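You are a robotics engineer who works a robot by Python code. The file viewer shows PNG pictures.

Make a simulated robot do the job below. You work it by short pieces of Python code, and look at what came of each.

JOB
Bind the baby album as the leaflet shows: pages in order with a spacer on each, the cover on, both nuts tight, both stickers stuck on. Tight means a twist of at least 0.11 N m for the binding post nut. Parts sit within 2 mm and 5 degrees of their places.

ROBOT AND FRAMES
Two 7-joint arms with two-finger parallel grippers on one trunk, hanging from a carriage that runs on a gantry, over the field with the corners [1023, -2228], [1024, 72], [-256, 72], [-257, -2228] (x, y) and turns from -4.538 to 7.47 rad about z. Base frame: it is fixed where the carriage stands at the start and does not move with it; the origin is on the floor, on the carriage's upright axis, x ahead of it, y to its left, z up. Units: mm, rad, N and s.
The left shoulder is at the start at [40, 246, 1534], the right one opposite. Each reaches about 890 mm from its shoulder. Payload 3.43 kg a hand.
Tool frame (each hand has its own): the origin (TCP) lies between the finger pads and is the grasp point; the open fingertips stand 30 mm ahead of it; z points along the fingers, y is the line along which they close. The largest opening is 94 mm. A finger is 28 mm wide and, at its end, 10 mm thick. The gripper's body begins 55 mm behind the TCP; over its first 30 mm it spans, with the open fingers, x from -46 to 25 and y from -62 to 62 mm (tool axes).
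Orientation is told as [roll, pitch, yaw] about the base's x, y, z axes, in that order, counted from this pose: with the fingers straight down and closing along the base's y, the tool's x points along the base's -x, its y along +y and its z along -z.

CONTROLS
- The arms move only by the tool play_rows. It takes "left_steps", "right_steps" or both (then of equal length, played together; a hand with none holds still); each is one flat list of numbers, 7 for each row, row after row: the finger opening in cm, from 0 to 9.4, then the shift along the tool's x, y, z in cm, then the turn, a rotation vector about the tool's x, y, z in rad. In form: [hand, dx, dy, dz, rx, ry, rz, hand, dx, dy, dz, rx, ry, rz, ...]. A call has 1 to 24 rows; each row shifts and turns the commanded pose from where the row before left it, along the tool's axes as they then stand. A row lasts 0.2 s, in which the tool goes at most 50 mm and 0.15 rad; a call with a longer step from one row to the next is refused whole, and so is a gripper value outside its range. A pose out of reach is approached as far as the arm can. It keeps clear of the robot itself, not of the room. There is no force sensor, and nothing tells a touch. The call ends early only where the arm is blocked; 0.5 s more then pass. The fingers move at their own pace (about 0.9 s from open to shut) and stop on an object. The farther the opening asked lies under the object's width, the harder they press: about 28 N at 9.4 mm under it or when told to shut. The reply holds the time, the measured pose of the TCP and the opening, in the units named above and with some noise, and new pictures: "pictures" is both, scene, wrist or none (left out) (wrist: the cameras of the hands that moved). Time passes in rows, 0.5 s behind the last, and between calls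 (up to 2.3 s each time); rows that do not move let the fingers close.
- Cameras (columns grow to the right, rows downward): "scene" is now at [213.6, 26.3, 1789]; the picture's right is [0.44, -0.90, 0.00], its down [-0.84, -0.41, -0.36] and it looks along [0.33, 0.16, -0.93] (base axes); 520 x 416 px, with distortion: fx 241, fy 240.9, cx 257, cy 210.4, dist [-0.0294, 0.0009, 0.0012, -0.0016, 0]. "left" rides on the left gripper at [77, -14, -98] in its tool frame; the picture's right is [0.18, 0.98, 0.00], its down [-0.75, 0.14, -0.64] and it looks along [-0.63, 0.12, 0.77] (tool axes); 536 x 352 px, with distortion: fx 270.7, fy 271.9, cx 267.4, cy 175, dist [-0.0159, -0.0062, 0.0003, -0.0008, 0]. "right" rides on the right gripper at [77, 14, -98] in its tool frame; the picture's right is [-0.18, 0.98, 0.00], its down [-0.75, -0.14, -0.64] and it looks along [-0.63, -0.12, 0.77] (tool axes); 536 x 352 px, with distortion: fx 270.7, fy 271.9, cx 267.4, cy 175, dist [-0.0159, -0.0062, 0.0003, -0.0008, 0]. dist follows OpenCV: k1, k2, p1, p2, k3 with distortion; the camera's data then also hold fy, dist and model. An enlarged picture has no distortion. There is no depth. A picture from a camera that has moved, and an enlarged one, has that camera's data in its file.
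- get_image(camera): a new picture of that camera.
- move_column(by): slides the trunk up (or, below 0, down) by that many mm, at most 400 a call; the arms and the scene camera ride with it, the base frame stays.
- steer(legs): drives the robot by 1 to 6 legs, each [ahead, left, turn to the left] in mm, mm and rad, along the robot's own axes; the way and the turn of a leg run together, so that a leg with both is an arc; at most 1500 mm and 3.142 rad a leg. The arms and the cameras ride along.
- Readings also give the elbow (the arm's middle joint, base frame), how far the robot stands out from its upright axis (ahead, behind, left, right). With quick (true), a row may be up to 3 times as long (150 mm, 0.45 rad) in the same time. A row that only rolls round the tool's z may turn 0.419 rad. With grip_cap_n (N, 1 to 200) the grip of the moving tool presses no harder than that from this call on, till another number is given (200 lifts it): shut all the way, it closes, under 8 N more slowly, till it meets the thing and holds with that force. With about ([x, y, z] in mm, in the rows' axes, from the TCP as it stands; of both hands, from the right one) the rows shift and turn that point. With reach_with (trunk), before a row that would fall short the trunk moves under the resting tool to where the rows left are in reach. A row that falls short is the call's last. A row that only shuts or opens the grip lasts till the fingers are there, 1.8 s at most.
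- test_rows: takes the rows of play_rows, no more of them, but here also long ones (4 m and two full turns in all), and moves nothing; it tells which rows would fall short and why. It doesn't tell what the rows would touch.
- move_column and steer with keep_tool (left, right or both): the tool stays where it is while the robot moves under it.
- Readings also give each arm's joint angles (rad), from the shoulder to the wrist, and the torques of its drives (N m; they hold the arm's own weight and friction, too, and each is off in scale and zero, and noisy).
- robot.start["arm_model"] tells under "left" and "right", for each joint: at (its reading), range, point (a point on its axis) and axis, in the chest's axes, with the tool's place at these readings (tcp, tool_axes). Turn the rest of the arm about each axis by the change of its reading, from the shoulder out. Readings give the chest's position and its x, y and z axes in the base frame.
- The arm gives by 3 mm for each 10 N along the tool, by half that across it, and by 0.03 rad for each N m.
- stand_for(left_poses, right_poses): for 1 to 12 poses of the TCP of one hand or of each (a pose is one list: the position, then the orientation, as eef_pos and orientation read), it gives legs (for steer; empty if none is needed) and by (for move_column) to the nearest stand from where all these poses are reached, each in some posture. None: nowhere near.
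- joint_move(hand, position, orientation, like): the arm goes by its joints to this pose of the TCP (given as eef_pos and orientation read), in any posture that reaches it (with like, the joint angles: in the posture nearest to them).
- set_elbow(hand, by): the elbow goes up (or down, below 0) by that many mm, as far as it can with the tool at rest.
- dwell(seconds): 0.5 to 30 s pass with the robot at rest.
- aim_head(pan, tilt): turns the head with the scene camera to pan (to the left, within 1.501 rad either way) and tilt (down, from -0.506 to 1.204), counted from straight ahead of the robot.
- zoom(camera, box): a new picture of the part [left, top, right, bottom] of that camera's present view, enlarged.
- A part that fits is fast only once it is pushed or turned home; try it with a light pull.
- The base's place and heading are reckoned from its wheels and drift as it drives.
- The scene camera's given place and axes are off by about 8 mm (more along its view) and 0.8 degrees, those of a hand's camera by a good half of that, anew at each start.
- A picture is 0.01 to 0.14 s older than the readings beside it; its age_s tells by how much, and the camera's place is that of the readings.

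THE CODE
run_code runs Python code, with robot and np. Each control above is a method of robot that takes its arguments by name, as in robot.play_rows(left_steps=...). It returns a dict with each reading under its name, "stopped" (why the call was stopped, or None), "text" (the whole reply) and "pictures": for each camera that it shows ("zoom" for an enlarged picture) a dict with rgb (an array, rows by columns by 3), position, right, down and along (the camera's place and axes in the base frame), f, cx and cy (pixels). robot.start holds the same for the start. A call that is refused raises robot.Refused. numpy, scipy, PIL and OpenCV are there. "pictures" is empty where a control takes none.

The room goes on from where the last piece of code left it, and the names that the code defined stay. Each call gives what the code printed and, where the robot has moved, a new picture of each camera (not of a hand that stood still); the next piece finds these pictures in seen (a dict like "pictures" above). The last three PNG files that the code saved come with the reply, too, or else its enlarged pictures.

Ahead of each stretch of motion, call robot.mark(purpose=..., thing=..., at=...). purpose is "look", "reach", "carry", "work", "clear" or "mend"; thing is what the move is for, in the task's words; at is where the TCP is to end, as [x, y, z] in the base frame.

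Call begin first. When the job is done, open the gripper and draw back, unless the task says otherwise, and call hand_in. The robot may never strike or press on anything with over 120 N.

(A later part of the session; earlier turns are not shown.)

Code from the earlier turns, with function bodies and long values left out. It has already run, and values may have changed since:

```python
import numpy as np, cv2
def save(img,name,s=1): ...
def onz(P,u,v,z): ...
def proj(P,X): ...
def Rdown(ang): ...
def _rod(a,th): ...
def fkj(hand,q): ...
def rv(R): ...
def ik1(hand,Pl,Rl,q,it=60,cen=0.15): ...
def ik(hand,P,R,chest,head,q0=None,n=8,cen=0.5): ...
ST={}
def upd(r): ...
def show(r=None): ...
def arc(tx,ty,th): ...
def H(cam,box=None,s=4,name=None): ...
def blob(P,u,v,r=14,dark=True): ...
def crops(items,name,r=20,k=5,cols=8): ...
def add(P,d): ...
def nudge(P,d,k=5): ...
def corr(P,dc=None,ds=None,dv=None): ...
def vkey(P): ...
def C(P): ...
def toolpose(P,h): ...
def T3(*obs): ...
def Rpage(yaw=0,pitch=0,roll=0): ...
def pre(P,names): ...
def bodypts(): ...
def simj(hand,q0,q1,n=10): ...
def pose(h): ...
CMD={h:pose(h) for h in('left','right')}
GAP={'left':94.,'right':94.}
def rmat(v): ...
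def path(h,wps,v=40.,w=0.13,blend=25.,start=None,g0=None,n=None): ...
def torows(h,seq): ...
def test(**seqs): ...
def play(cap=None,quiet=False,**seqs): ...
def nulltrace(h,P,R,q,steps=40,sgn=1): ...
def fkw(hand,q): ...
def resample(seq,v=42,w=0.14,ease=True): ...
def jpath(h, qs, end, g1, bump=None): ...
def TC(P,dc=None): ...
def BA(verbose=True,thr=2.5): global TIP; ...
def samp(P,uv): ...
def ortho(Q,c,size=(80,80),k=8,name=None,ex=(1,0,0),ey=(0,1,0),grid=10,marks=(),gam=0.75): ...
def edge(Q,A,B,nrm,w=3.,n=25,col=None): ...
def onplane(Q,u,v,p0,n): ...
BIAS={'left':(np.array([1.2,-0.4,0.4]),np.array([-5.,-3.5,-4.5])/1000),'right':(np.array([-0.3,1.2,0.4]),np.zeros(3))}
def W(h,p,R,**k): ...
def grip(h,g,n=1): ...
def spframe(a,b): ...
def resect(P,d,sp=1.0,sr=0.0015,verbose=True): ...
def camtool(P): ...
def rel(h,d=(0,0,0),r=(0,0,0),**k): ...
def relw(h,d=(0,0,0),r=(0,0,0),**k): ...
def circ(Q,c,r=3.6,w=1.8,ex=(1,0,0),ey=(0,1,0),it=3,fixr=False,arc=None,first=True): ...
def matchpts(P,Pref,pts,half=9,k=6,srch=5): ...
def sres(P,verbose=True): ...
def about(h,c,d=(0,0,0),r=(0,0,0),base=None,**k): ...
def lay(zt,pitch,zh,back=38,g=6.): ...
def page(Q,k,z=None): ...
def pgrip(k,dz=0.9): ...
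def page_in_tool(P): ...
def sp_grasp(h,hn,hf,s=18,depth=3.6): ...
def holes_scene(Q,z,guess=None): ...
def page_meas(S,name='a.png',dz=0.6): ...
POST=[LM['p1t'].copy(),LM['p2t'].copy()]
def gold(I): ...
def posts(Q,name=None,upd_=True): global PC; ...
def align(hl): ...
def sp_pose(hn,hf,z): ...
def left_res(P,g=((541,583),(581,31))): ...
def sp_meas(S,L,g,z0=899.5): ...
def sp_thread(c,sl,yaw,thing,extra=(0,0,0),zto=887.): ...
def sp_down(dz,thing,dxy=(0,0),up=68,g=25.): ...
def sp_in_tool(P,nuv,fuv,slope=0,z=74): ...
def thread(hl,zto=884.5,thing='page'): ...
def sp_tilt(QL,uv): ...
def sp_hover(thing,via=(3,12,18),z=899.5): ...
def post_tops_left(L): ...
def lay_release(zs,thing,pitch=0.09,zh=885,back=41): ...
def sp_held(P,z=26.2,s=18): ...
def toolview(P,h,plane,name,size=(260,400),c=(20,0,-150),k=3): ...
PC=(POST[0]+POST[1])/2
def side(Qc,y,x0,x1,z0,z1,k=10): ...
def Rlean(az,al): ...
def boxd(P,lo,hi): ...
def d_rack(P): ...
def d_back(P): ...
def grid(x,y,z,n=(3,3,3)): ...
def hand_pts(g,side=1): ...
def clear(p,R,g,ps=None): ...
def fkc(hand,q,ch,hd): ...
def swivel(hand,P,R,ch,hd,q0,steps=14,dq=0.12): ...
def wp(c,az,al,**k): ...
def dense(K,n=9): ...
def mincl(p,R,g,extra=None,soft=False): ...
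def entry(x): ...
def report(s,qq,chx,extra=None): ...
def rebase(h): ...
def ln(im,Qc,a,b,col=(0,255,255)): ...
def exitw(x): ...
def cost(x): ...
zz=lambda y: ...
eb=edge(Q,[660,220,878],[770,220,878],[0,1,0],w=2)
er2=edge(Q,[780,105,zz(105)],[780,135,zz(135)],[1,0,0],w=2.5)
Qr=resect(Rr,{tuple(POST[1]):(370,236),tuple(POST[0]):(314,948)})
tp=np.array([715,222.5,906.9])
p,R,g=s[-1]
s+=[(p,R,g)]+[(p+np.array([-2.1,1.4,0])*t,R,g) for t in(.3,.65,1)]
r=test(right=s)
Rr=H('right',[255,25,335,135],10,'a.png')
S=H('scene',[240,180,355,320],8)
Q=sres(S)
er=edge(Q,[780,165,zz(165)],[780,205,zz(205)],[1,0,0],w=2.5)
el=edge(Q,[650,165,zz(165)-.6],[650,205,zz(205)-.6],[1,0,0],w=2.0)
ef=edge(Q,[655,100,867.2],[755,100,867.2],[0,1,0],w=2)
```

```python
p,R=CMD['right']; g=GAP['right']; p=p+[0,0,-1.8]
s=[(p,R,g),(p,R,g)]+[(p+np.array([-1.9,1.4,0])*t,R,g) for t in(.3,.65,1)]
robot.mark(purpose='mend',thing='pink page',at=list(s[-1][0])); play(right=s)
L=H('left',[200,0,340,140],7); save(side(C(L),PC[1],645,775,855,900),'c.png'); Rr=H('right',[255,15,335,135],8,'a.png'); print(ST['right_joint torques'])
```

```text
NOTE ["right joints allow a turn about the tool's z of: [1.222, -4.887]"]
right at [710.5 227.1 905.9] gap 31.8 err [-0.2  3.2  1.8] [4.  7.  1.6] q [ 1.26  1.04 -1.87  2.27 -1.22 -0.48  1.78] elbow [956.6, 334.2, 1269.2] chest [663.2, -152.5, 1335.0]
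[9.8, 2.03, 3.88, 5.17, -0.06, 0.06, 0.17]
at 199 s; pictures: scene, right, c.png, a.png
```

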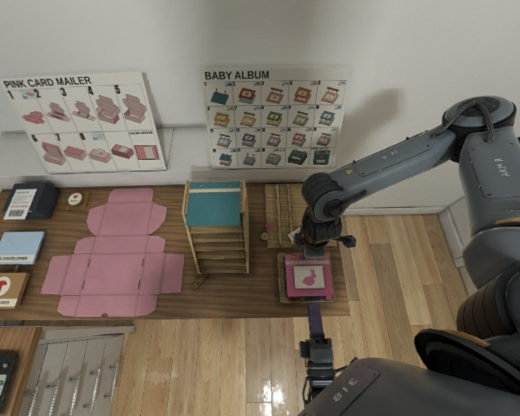

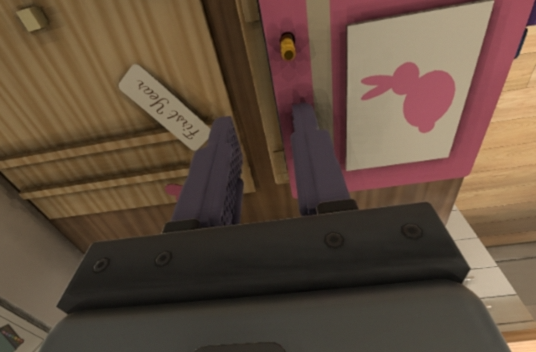

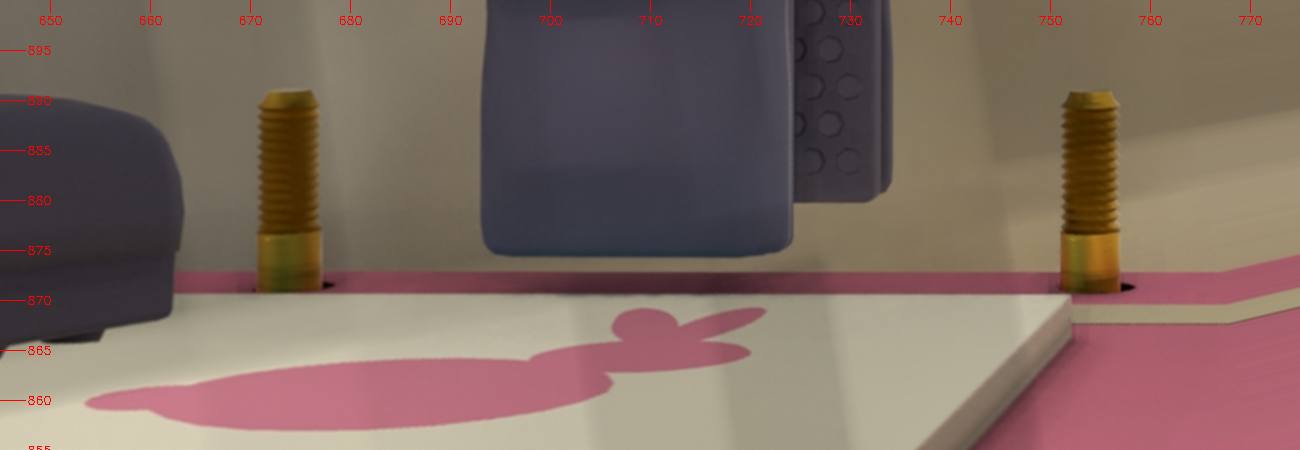

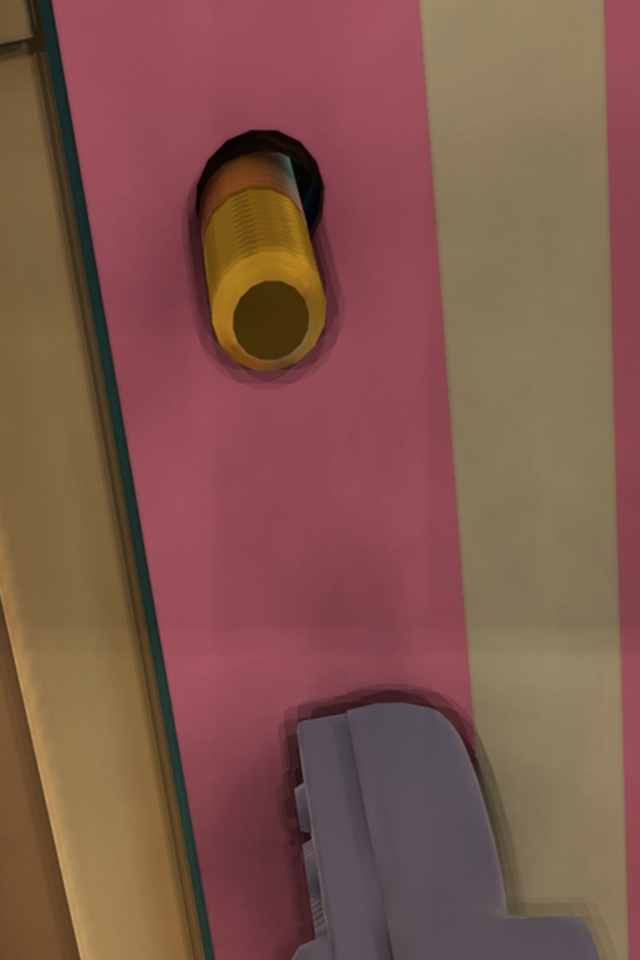

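```python
yG=0.8626; RG=Rdown(yG); hG=np.array([375.1,149.5,803.8]); tG=hG-10*RG[:,0]+[0,0,26.4]
BIAS['right']=(np.array([0.4,2.0,1.2]),np.array([0.002,0.001,-0.001]))
s=path('right',[relw('right',[-8,-4,42],b=16,v=28),W('right',[600,135,950],Rdown(0.3),b=60),W('right',[tG[0]+14,tG[1]-14,925],RG,b=45),W('right',tG+[0,0,45],RG,v=25)])
ch0=np.array(ST['chest position'])
qq=report([(p+BIAS['right'][0],R,g) for p,R,g in s]+[(tG,RG,28)],np.array(ST['right_joint angles']),ch0)
r=test(right=s)
if 'short' not in r['text'] and min(mincl(p,R,g) for p,R,g in s)>12:
    robot.mark(purpose='reach',thing='seventh spacer',at=list(tG)); play(right=s)
    Rr=H('right',[150,0,400,200],4,'b.png'); S=H('scene',[150,165,360,345],6,'a.png')
```

```text
[709. 225. 918.] 32 [ 1.46  1.01 -2.06  2.31 -1.16 -0.42  1.85] [(124, 'box', 'wall'), (134, 'flange', 'wall'), (135, 'j6', 'wall')] 
[701. 220. 943.] 32 [ 1.57  0.97 -2.11  2.36 -1.18 -0.37  1.93] [(116, 'box', 'wall'), (131, 'flange', 'wall'), (136, 'rail', 'wall')] 
[676. 199. 948.] 32 [ 1.61  0.83 -2.14  2.38 -1.16 -0.35  2.01] [(92, 'box', 'wall'), (109, 'rail', 'wall'), (116, 'flange', 'wall')] 
[647. 175. 949.] 32 [ 1.63  0.66 -2.15  2.37 -1.14 -0.34  2.08] [(75, 'box', 'wall'), (79, 'rail', 'wall'), (90, 'fing', 'wall')] 
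[616. 153. 949.] 32 [ 1.64  0.5  -2.14  2.33 -1.12 -0.31  2.11] [(62, 'fing', 'wall'), (62, 'rail', 'wall'), (66, 'box', 'wall')] 
[583. 139. 947.] 32 [ 1.64  0.38 -2.12  2.26 -1.11 -0.27  2.08] [(40, 'fing', 'wall'), (54, 'rail', 'wall'), (70, 'box', 'wall')] 
[546. 133. 944.] 32 [ 1.64  0.28 -2.1   2.16 -1.1  -0.22  1.99] [(30, 'fing', 'wall'), (46, 'rail', 'wall'), (79, 'box', 'wall')] 
[508. 132. 939.] 32 [ 1.62  0.2  -2.07  2.03 -1.1  -0.16  1.87] [(40, 'fing', 'wall'), (53, 'rail', 'wall'), (83, 'cam', 'wall')] 
[470. 131. 935.] 32 [ 1.6   0.12 -2.05  1.9  -1.11 -0.12  1.73] [(51, 'fing', 'shelf'), (58, 'cam', 'wall'), (65, 'rail', 'shelf')] 
[431. 129. 931.] 32 [ 1.57  0.04 -2.02  1.75 -1.13 -0.07  1.58] [(49, 'fing', 'wall'), (49, 'rail', 'wall'), (52, 'cam', 'shelf')] 
[398. 130. 923.] 32 [ 1.53 -0.03 -1.99  1.6  -1.15 -0.05  1.43] [(31, 'fing', 'wall'), (36, 'rail', 'wall'), (46, 'cam', 'shelf')] 
[379. 133. 908.] 32 [ 1.47 -0.06 -1.98  1.48 -1.17 -0.06  1.31] [(24, 'fing', 'wall'), (37, 'rail', 'wall'), (40, 'cam', 'shelf')] 
[372. 139. 886.] 32 [ 1.4  -0.07 -1.96  1.38 -1.17 -0.1   1.23] [(17, 'fing', 'wall'), (36, 'cam', 'shelf'), (39, 'rail', 'wall')] 
[369. 142. 875.] 32 [ 1.36 -0.08 -1.95  1.33 -1.18 -0.12  1.19] [(17, 'fing', 'wall'), (25, 'cam', 'shelf'), (36, 'rail', 'wall')] 
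[369. 142. 830.] 28 [ 1.21 -0.08 -1.88  1.19 -1.18 -0.23  1.05] [(4, 'cam', 'shelf'), (17, 'fing', 'wall'), (20, 'rail', 'wall')] 
14 rows: every row is in reach
NOTE ["right joints allow a turn about the tool's z of: [1.92, -4.538]"]
right at [367.1 144.9 876. ] gap 31.8 err [-1.1  5.   2. ] [ 3.2  3.9 -2. ] q [ 1.42 -0.1  -2.04  1.34 -1.1  -0.05  1.23] elbow [598.3, 254.4, 1275.1] chest [663.5, -153.8, 1339.0]
at 202 s; pictures: scene, right, b.png, a.png
```

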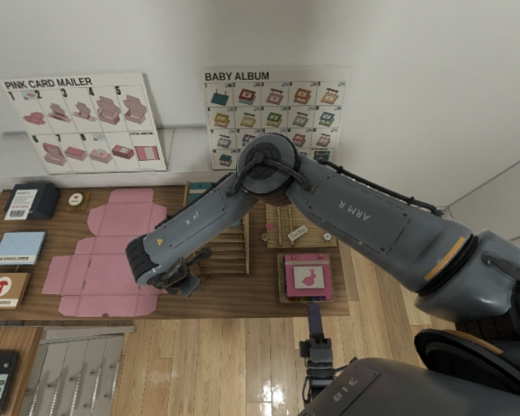

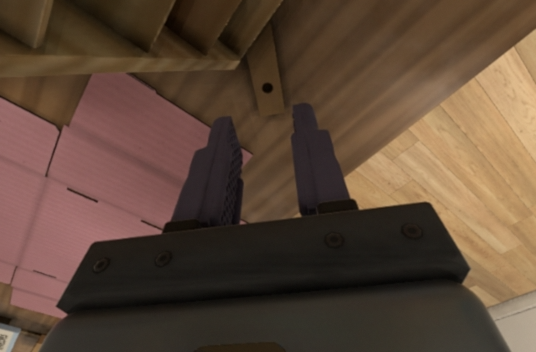

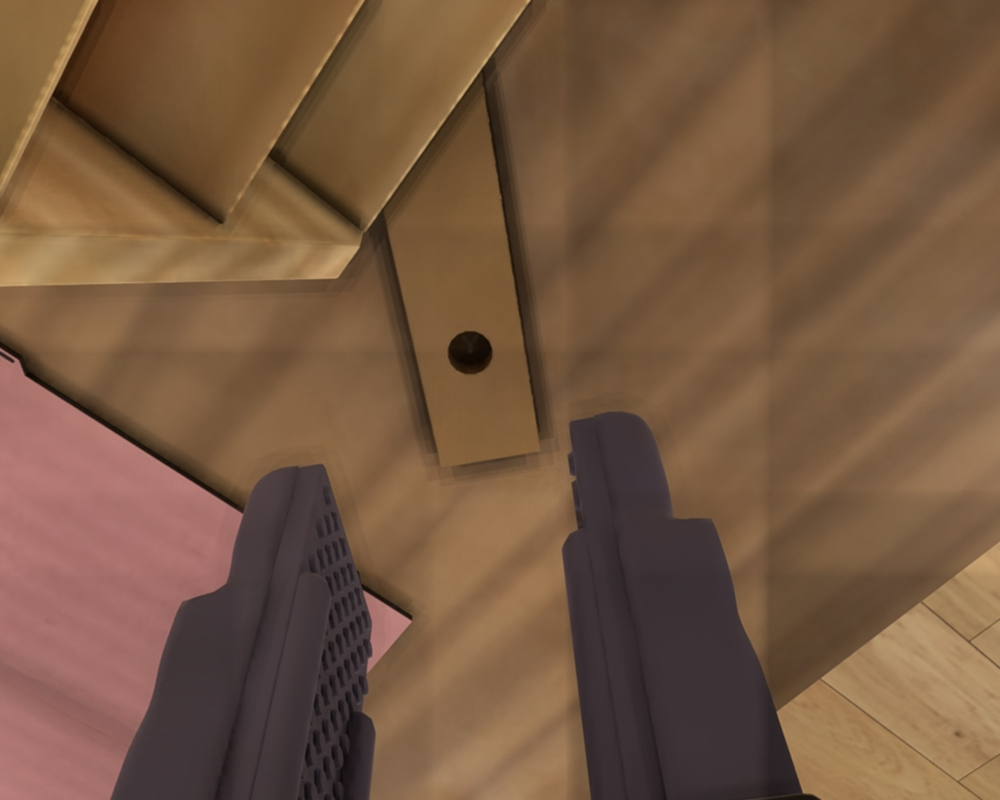

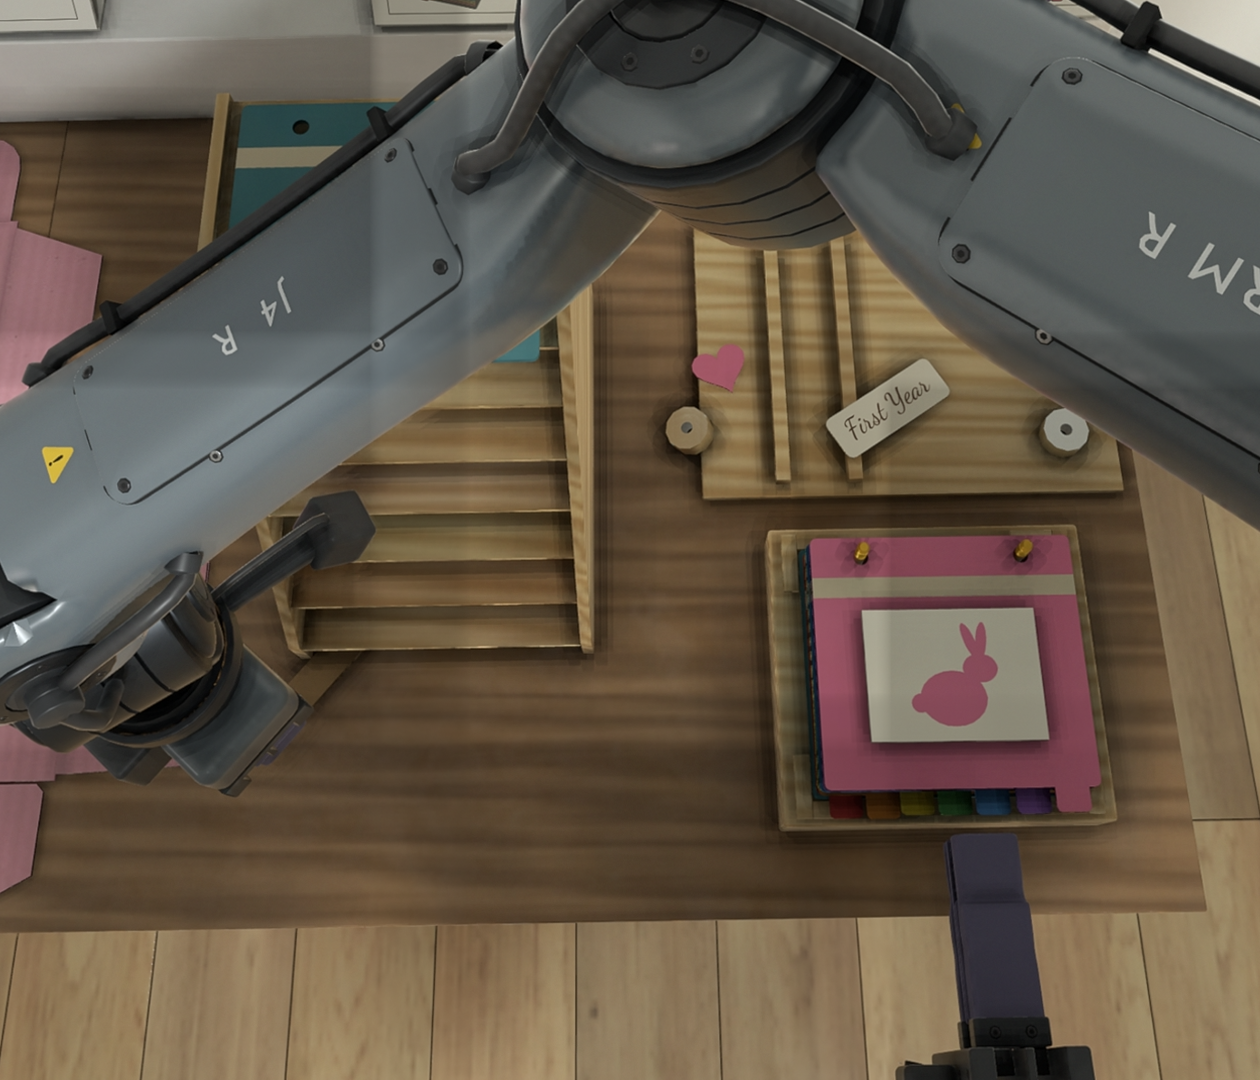

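```python
T=TC(Rr); p,R=pose('right')
for z in (70.,72.):
    a=circ(T,onplane(T,470,353,[0,0,z],[0,0,1.]),r=3.7,w=1.5); x=a[0][0]
    e1=edge(T,[x-17,a[0][1]-9,z],[x+18,a[0][1]-9,z],[0,1,0],w=1.2); e2=edge(T,[x-17,a[0][1]+9,z],[x+40,a[0][1]+9,z],[0,1,0],w=.8); e3=edge(T,[x-20,-6,z],[x-20,6,z],[1,0,0],w=1.5,n=12); print(z,a,e1,e2,e3)
print('expected',R.T@(hG-p))
Qr=C(Rr); print('shelf corner',[ (proj(Qr,np.array(X))).round() for X in ([385.5,175,826],[385.5,191,856],[375.1,149.5,803.8])])
```

```text
70.0 (array([ 8.91 ,  2.418, 70.   ]), 3.67, 0.01) (array([-8.09 , -6.459, 70.   ]), array([26.91 , -6.467, 70.   ]), 0.02) (array([-8.09 , 11.336, 70.   ]), array([48.91 , 11.411, 70.   ]), 0.02) (array([-10.719,  -6.   ,  70.   ]), array([-10.857,   6.   ,  70.   ]), 0.03)
72.0 (array([ 8.093,  2.258, 72.   ]), 3.71, 0.01) (array([-8.907, -6.742, 72.   ]), array([26.093, -6.742, 72.   ]), 0.0) (array([-8.907, 11.301, 72.   ]), array([48.093, 11.331, 72.   ]), 0.02) (array([-11.809,  -6.   ,  72.   ]), array([-11.877,   6.   ,  72.   ]), 0.02)
expected [ 8.773  3.292 72.182]
shelf corner [array([379., 247.]), array([242., 243.]), array([476., 352.])]
at 202 s; pictures: none, as the robot has not moved
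```

```python
s=path('right',[rel('right',[-1.2,2.3,45.0],[0,0,0.0],g=28,v=16)]); p,R,_=s[-1]
s+=[(p,R,0.)]
robot.mark(purpose='reach',thing='seventh spacer',at=list(p)); play(right=s)
Rr=H('right',[190,0,350,160],5,'b.png')
T=TC(Rr); z=26.4
a=circ(T,np.array([9.5,0,z]),r=3.7,w=1.5); print(a)
e1=edge(T,[17,-9,z],[36,-9,z],[0,1,0],w=1.5); e2=edge(T,[17,9,z],[50,9,z],[0,1,0],w=.8); print(e1,e2)
```

```text
NOTE ["right joints allow a turn about the tool's z of: [2.269, -4.538]"]
right at [369.2 141.1 830.8] gap 17.0 err [-0.   3.7  1.8] [ 3.2  3.9 -2. ] q [ 1.33 -0.14 -2.08  1.24 -1.04 -0.08  1.18] elbow [591.5, 239.8, 1245.2] chest [663.4, -153.8, 1339.0]
(array([ 9.744,  0.041, 26.4  ]), 3.73, 0.04)
(array([17. , -9. , 26.4]), array([36. , -9. , 26.4]), 0.0) (array([17. ,  9. , 26.4]), array([50. ,  9. , 26.4]), 0.05)
at 204 s; pictures: scene, right, b.png
```

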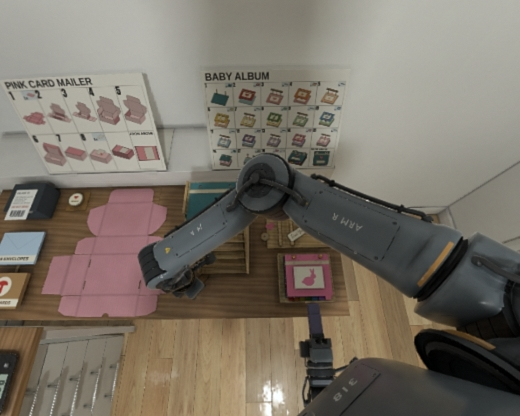

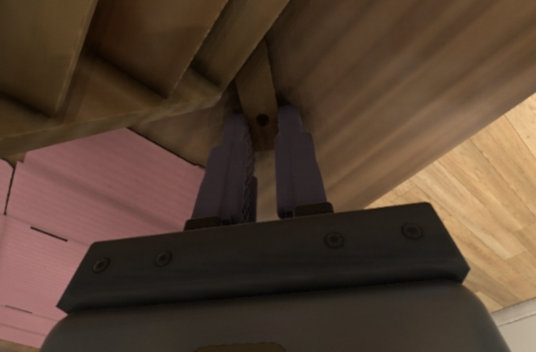

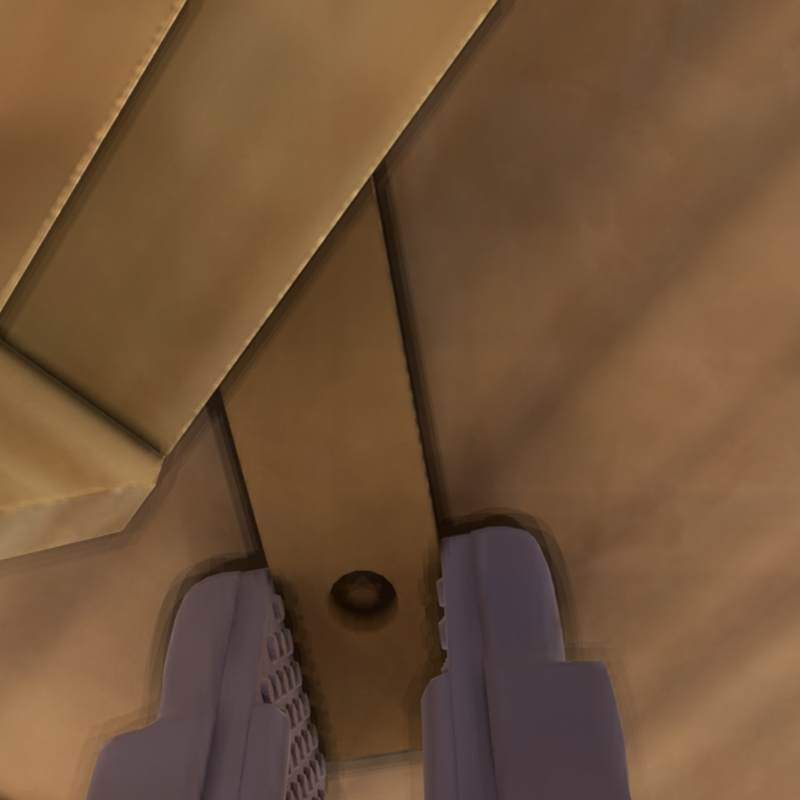

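```python
HF=np.array([9.74,0.04,26.4]); HN=HF+[80,0,0]
EXG=np.array([HF+[a,b,c] for a in range(-20,101,10) for b in(-9,9) for c in(0,4)])
BIAS['right']=(np.array([0.3,2.2,1.2]),np.array([0.003,0.004,-0.002]))
pt,Rt=sp_pose(HN,HF,900.0); print(pt)
s=path('right',[relw('right',[1,-6,5],[0,0,-0.03],v=9,b=3),W('right',[388,104,838],Rdown(0.38),b=18),W('right',[460,98,905],Rdown(0.06),b=45),W('right',[560,130,950],Rt,b=50),W('right',pt+[-10,-10,20],Rt,b=20),W('right',pt,Rt,v=12)],v=36)
for p,R,g in s: print(p.round(1),(p+R@[110,-9,26.4]).round(1),round(mincl(p+BIAS['right'][0],R,18,EXG)))
r=test(right=s)
if 'short' not in r['text'] and min(mincl(p+BIAS['right'][0],R,18,EXG) for p,R,g in s[1:])>6:
    robot.mark(purpose='carry',thing='seventh spacer',at=list(pt)); play(right=s)
    S,Rr,L=H('scene',[240,180,355,320],8,'a.png'),H('right',[190,0,350,160],5,'b.png'),H('left',[130,0,330,140],6,'c.png')
```

```text
[664.315 210.365 926.4  ]
[369.8 134.1 831.8] [435.9 222.4 805.3] 4
[373.2 126.4 834.5] [446.9 208.5 808. ] 13
[378.1 118.1 835.3] [461.6 190.2 808.9] 12
[385.7 107.8 837.8] [479.9 165.5 811.5] 12
[395.5 101.8 844.4] [495.6 148.4 818.2] 25
[414.1  99.6 861.4] [518.  137.  835.3] 37
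[439.9  98.1 884.7] [547.3 123.9 858.6] 47
[467.5 100.6 904.6] [576.6 118.1 878.6] 57
[497.1 107.8 920.6] [606.8 120.9 894.6] 56
[527.7 117.9 934. ] [637.6 129.  908. ] 49
[557.5 131.1 943.2] [667.6 140.8 917.2] 39
[586.5 148.3 947.2] [696.6 157.3 921.2] 43
[614.7 168.8 946.7] [724.8 177.7 920.7] 54
[641.2 188.6 945.6] [751.3 197.5 919.6] 62
[655.4 199.8 940. ] [765.5 208.7 914.1] 72
[661.6 205.8 930. ] [771.7 214.7 904. ] 78
[664.  208.2 925.2] [774.1 217.  899.2] 80
17 rows: every row is in reach
Traceback (most recent call last):
  File "code136", line 10, in <module>
    robot.mark(purpose='carry',thing='seventh spacer',at=list(pt)); play(right=s)
                                                                    ~~~~^^^^^^^^^
  File "code17", line 45, in play
    r=upd(robot.play_rows(**kw))
          ~~~~~~~~~~~~~~~^^^^^^
Refused: row 4 steps farther than a row can; nothing moved
at 204 s; pictures: scene
```

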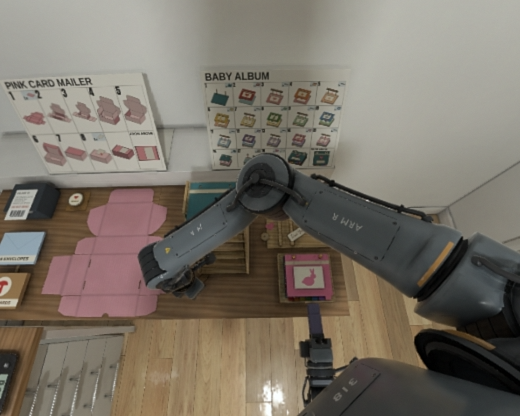

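```python
s=path('right',[relw('right',[1,-6,5],[0,0,-0.03],v=9,b=3),W('right',[388,104,838],Rdown(0.38),b=18),W('right',[460,98,905],Rdown(0.06),b=45),W('right',[560,130,950],Rt,b=50),W('right',pt+[-10,-10,20],Rt,b=20),W('right',pt,Rt,v=12)],v=36,w=0.11)
rows=np.array(torows('right',s)).reshape(-1,7); print(np.linalg.norm(rows[:,4:],axis=1).max(),np.linalg.norm(rows[:,1:4],axis=1).max(),[round(mincl(p+BIAS['right'][0],R,18,EXG)) for p,R,g in s])
robot.mark(purpose='carry',thing='seventh spacer',at=list(pt)); play(right=s)
S,Rr,L=H('scene',[240,180,355,320],8,'a.png'),H('right',[190,0,350,160],5,'b.png'),H('left',[130,0,330,140],6,'c.png')
```

```text
0.12973959512086686 3.452175421113273 [4, 13, 12, 11, 18, 27, 37, 49, 58, 55, 49, 39, 44, 54, 62, 72, 78, 80]
NOTE ["right joints allow a turn about the tool's z of: [0.873, -5.061]"]
right at [664.3 209.4 925.5] gap 17.0 err [0.3 1.2 0.3] [7.  2.  0.9] q [ 1.56  0.8  -2.13  2.28 -1.13 -0.37  2.03] elbow [871.2, 360.4, 1315.2] chest [664.2, -153.9, 1333.3]
at 208 s; pictures: scene, right, a.png, b.png, c.png
```

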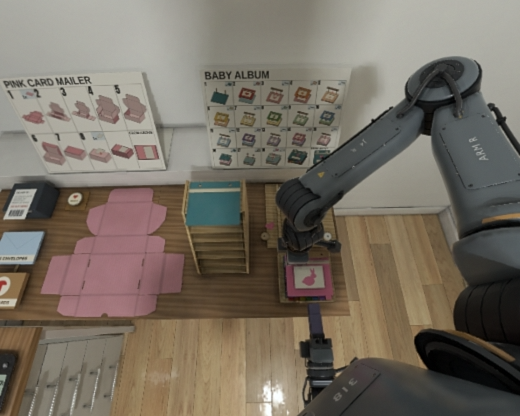

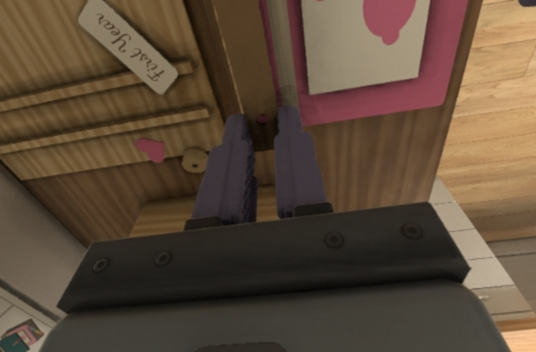

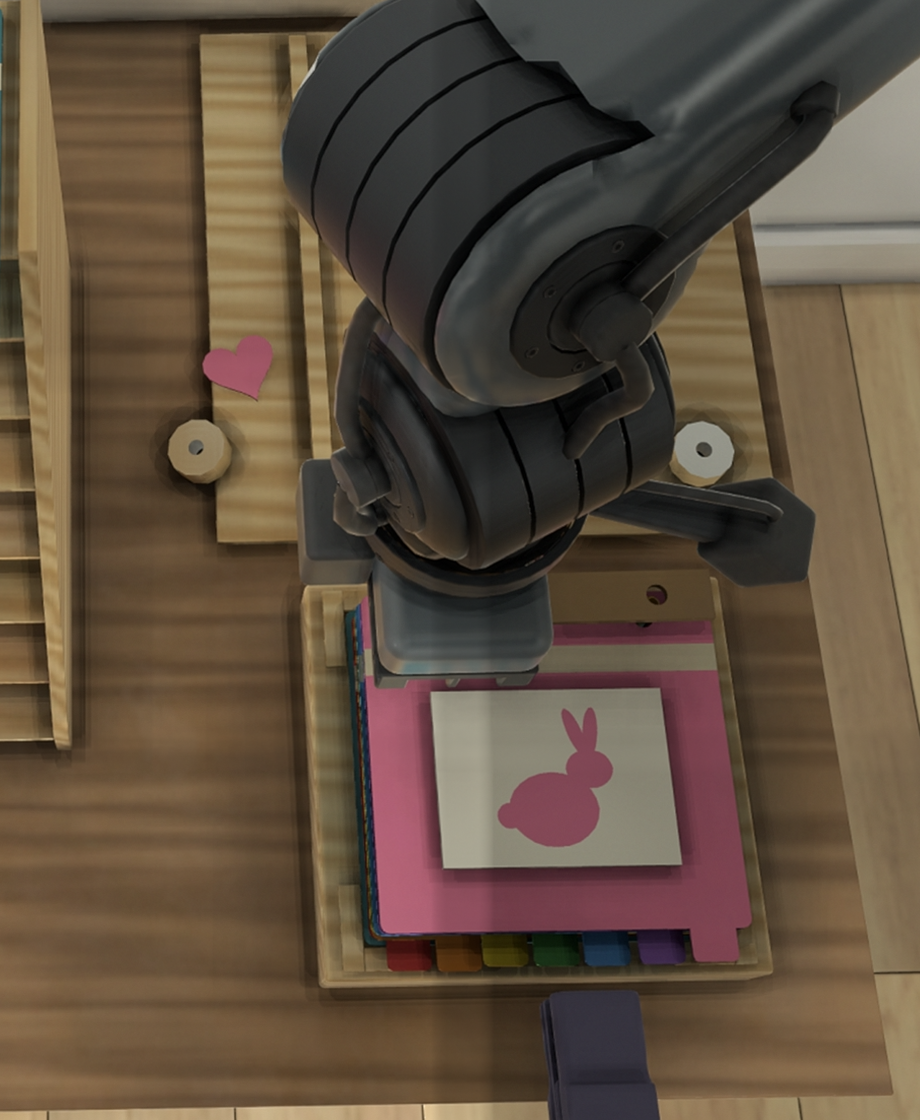

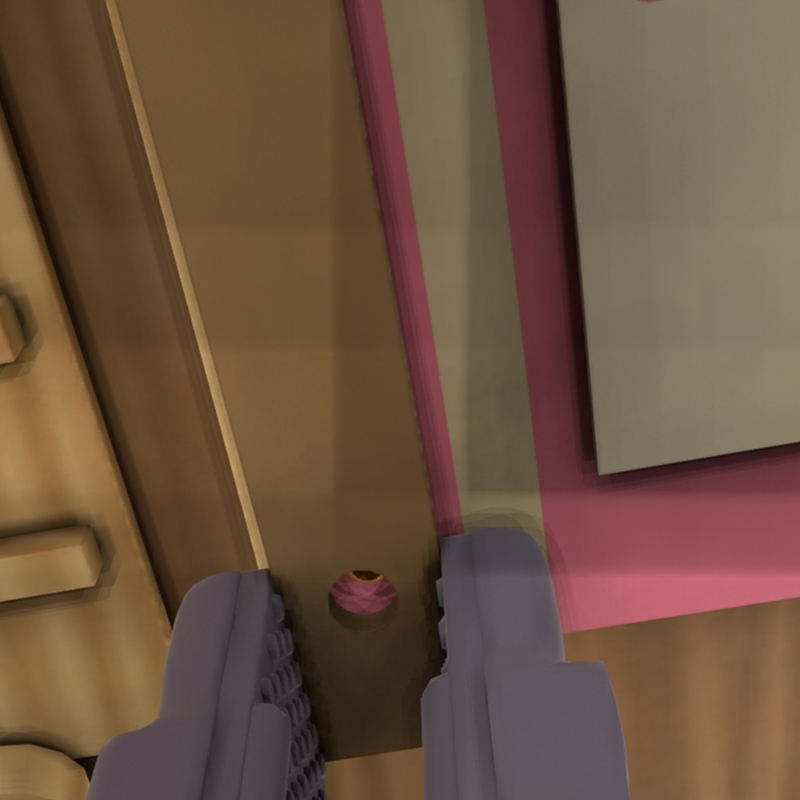

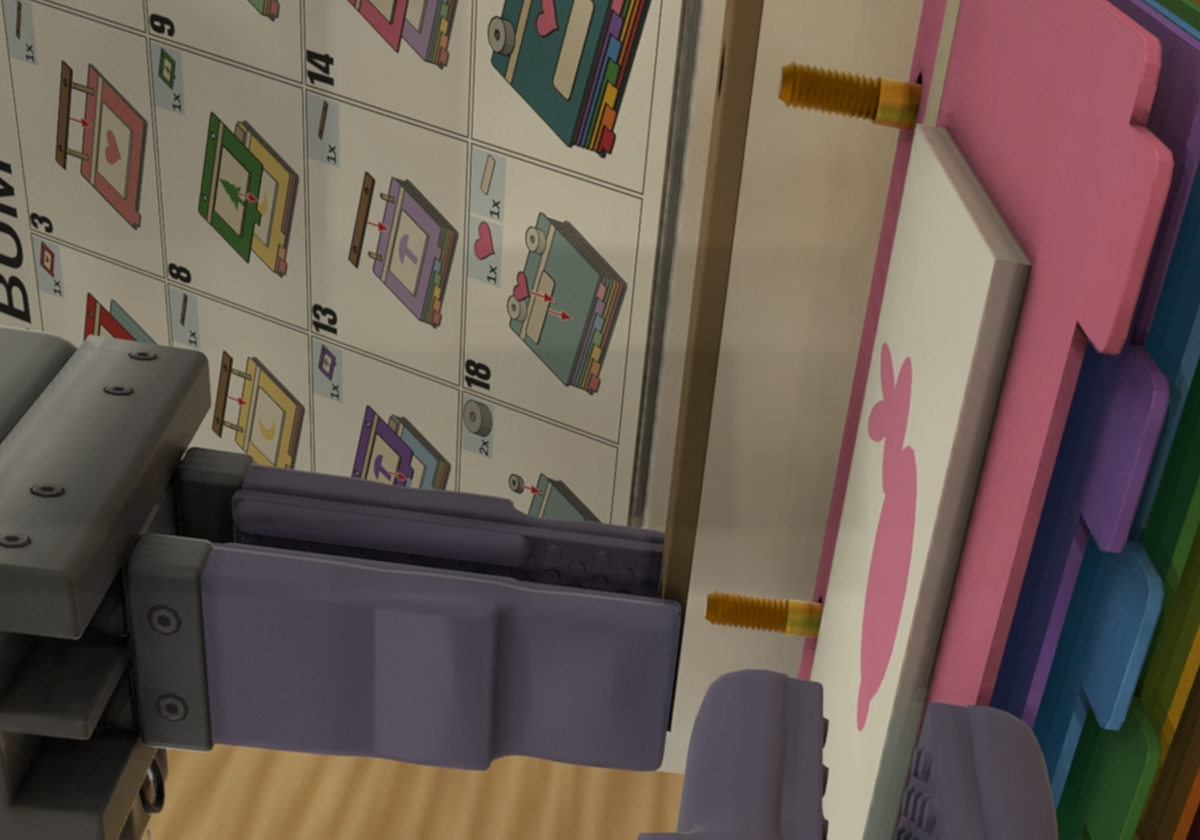

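```python
Q=sres(S); LG=((706,608),(780,83)); QL=left_res(L,LG)
save(side(QL,PC[1]-9,645,765,875,912),'a.png')
a,b,e=edge(QL,[685,PC[1]-9,894.2],[755,PC[1]-9,894.2],[0,0,1],w=1.8,n=40); print('bottom edge',a,b,e)
sl=(b[2]-a[2])/70; zf=b[2]+4
c=circ(Q,onz(Q,656,594,zf),r=3.7,w=1.2); print('right hole',c); c=c[0]
E1=edge(Q,c+[-33,9,0],c+[14,9,0],[0,1,0],w=1.5,n=50); E2=edge(Q,c+[-32,-9,-4],c+[18,-9,-4],[0,1,0],w=1.5,n=50); print(E1,E2)
print('yaw',(E1[1]-E1[0])[1]/47,(E2[1]-E2[0])[1]/50,'slope',sl)
p,R=pose('right'); print('by hand',p+R@HN,p+R@HF,POST)
Rz=H('right',[255,108,271,128],36,'b.png')
T=TC(Rz); print('post tip ray at z',[(z,onplane(T,*proj(T,np.array([9.74,0,26.4])),[0,0,z],[0,0,1.])) for z in(26.4,)])
im=Rz['rgb'].copy()
zt=26.4+(zf-889.8)
for dy in(0,):
    pts=proj(T,np.array([[9.74+3*np.cos(t),dy+3*np.sin(t),zt+1.2] for t in np.linspace(0,6.3,60)])); cv2.polylines(im,[pts.astype(np.int32)],True,(0,255,255),1)
save(im,'b.png')
```

```text
4 refs resect [ 0.05  0.4  -0.12] [ 0.2 -0.   0.2] res [0.4 0.5 0.3 0.8]
resect [-0.13  0.99 -0.54] [-0.2  0.3 -0.2] res [0.7 0.6]
bottom edge [685.    201.209 893.857] [755.    201.209 894.308] 0.01
right hole (array([754.053, 211.132, 898.308]), 3.73, 0.04)
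(array([721.053, 219.874, 898.308]), array([768.053, 220.184, 898.308]), 0.04) (array([722.053, 203.079, 894.308]), array([772.053, 202.104, 894.308]), 0.12)
yaw 0.006597909904643109 -0.019495915290851828 slope 0.006445940718781782
by hand [754.093 209.519 899.28 ] [674.093 209.471 899.12 ] [array([674.055, 210.302, 889.8  ]), array([754.055, 210.115, 889.8  ])]
post tip ray at z [(26.4, array([ 9.74, -0.  , 26.4 ]))]
at 208 s; pictures: a.png, b.png
```

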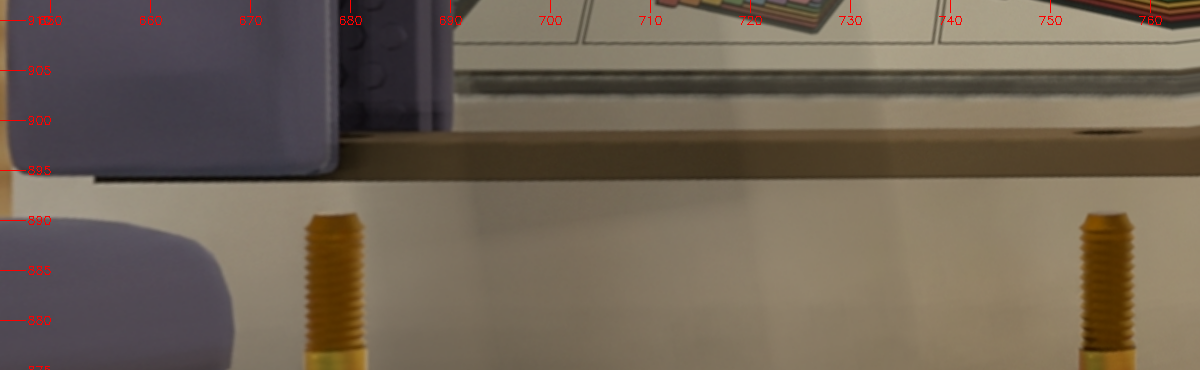

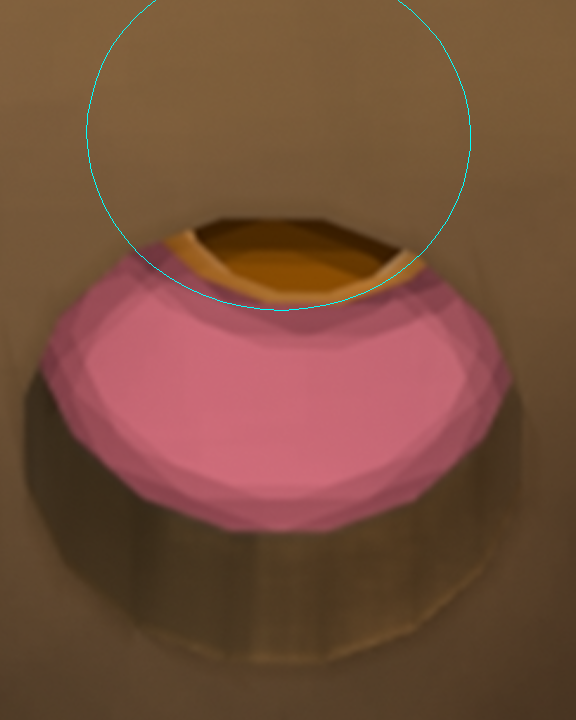

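```python
Rr,L=sp_thread(np.array([674.05,210.62,897.8]),0.0064,0.0064,'seventh spacer',extra=(0,0,1.0),zto=883.5)
QL=left_res(L,LG); save(side(QL,PC[1],645,765,865,900),'c.png'); Rr=H('right',[240,90,290,140],12,'b.png')
S=H('scene',[240,180,355,320],8); Q=sres(S); save(ortho(Q,[754,210,884.5],(20,20),24,grid=0,marks=[(*POST[1][:2],884.5,3.7)]),'a.png')
```

```text
fix [ 0.005 -0.667  1.   ] [ 0.     0.006 -0.009]
NOTE ["right joints allow a turn about the tool's z of: [1.047, -5.061]"]
right at [663.8 210.3 912.6] gap 17.0 err [-0.4  2.4  0.6] [5.  2.6 1.4] q [ 1.52  0.8  -2.14  2.26 -1.1  -0.4   2.  ] elbow [876.8, 359.6, 1305.5] chest [664.2, -154.0, 1333.3]
resect [-0.05  1.07 -0.54] [-0.2  0.2 -0.3] res [0.7 0.6]
3 refs resect [-0.03  0.33 -0.06] [ 0.4  0.1 -0.1] res [0.5 0.3 0.3]
at 209 s; pictures: scene, right, c.png, b.png, a.png
```

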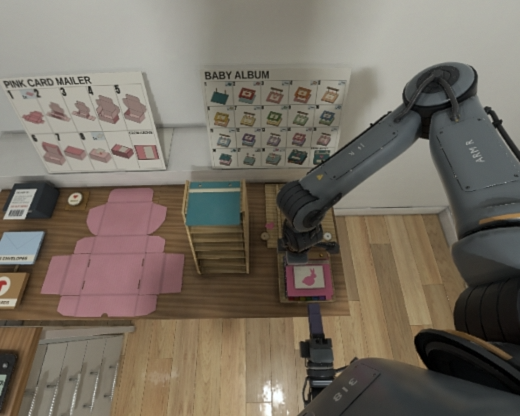

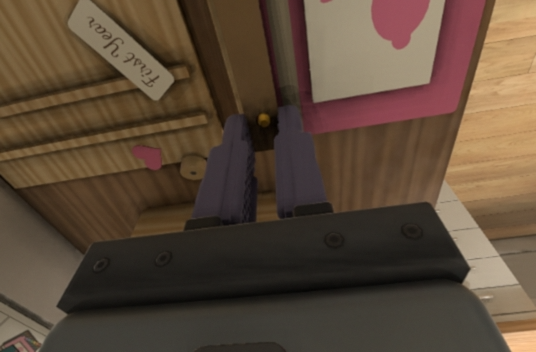

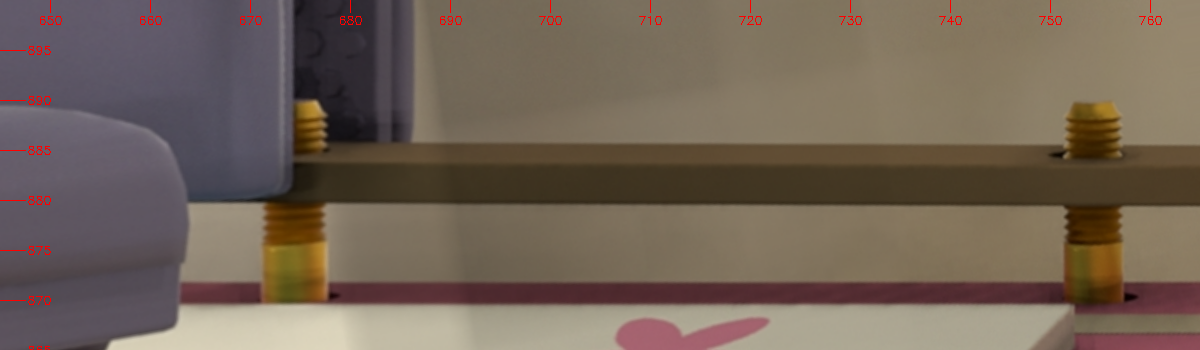

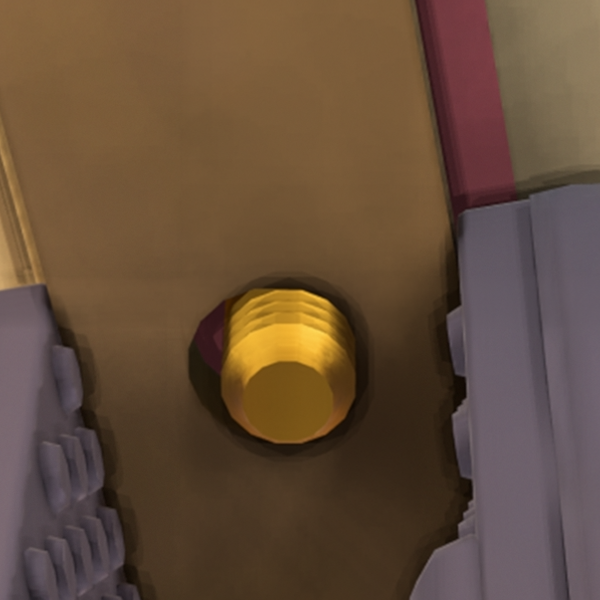

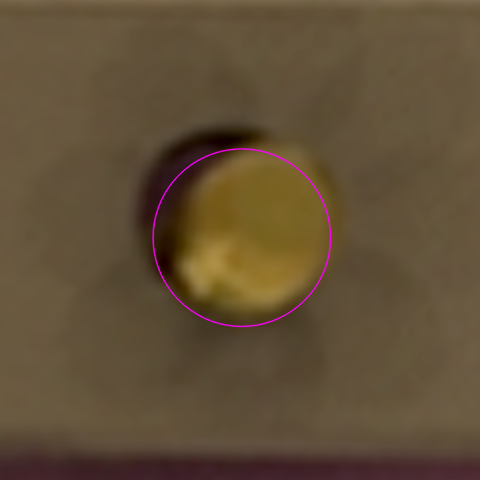

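```python
d=np.array([0.55,-0.75,0])
s=path('right',[relw('right',d+[0,0,-1.5],t=1.3,b=0),relw('right',d+[0,0,-10.1],v=5)]); p,R,_=s[-1]
robot.mark(purpose='carry',thing='seventh spacer',at=list(p)); play(right=s+[s[-1]])
L=H('left',[130,0,330,140],6); QL=left_res(L,LG); save(side(QL,PC[1],645,765,865,900),'c.png')
```

```text
NOTE ["right joints allow a turn about the tool's z of: [1.047, -5.061]"]
right at [663.4 209.4 907.9] gap 17.0 err [-1.3  2.2  6. ] [ 5.  -0.4  1.5] q [ 1.51  0.79 -2.14  2.24 -1.09 -0.41  2.  ] elbow [874.3, 359.2, 1300.0] chest [664.4, -153.6, 1333.6]
resect [-0.32  0.7  -0.47] [-0.2  0.3 -0.1] res [0.6 0.6]
at 211 s; pictures: scene, right, c.png
```

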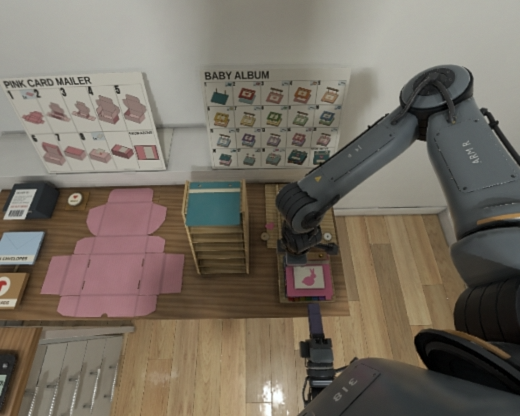

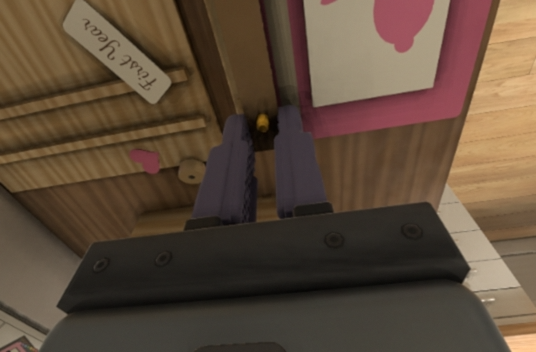

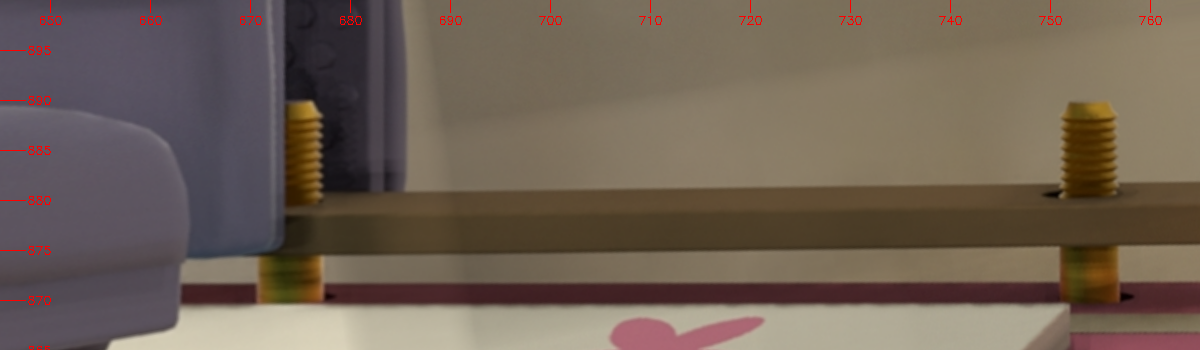

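```python
Rr=H('right',[240,90,290,140],12,'b.png'); T=TC(Rr)
print(circ(T,np.array([9.74,0,26.4]),r=3.7,w=.8,arc=None))
zt=26.4-(889.8-879.8); tip=circ(T,onplane(T,275,440,[0,0,zt],[0,0,1.]),r=2.0,w=.8); print('tip',tip)
S=H('scene',[240,180,355,320],8); Q=sres(S); o=posts(Q,upd_=False); save(ortho(Q,[754,210,880.6],(20,20),24,grid=0,marks=[(*o[1][:2],880.6,3.7)]),'a.png')
print(edge(Q,[721,219.5,880.3],[745,219.5,880.5],[0,1,0],w=1.5),edge(Q,[773,204,880.8],[773,216,880.8],[1,0,0],w=1.5))
```

```text
(array([ 9.392,  0.066, 26.4  ]), 3.83, 0.16)
tip (array([11.393,  0.542, 16.4  ]), 2.95, 0.06)
3 refs resect [-0.1   0.23 -0.03] [ 0.3  0.2 -0.2] res [0.4 0.3 0.4]
posts [674.39 212.13 889.8 ] [753.62 210.23 889.8 ] 79.25
(array([721.  , 220.65, 880.3 ]), array([745.   , 220.699, 880.5  ]), 0.08) (array([772.972, 204.   , 880.8  ]), array([773.141, 216.   , 880.8  ]), 0.03)
at 211 s; pictures: b.png, a.png
```

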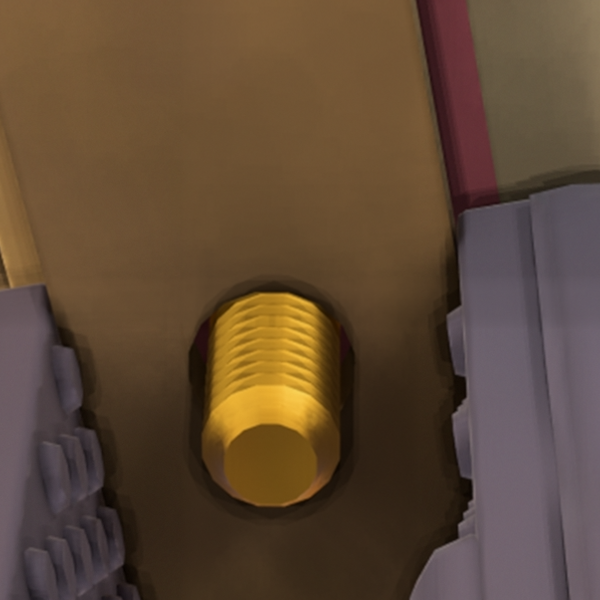

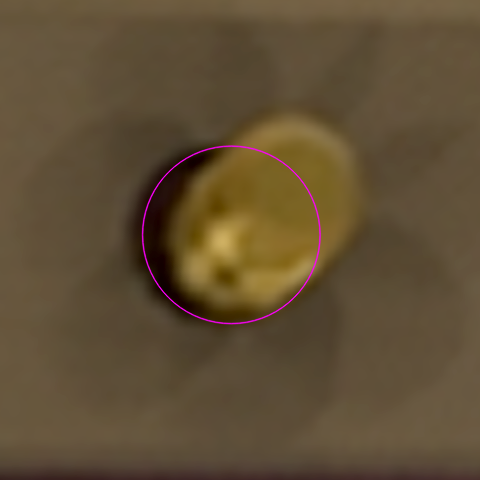

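```python
p,R=CMD['right']; s=[(p+[0.1,0,4.6],R,0.),(p+[0.5,0,4.6],R,0.),(p+[1.0,0,4.5],R,0.),(p+[1.2,0,4.0],R,0.)]
robot.mark(purpose='mend',thing='seventh spacer',at=list(p)); play(right=s)
L=H('left',[130,0,330,140],6); QL=left_res(L,LG); save(side(QL,PC[1],645,765,865,900),'c.png'); Rr=H('right',[240,90,290,140],12,'b.png')
```

```text
NOTE ["right joints allow a turn about the tool's z of: [1.047, -5.061]"]
right at [665.7 211.  906.6] gap 17.0 err [-0.2  3.8  0.7] [ 6.   2.5 -0.6] q [ 1.51  0.8  -2.15  2.24 -1.08 -0.42  1.98] elbow [873.8, 358.4, 1304.1] chest [664.1, -153.5, 1335.7]
resect [ 0.01  1.01 -0.41] [-0.2  0.2 -0.3] res [0.7 0.5]
at 212 s; pictures: scene, c.png, b.png
```

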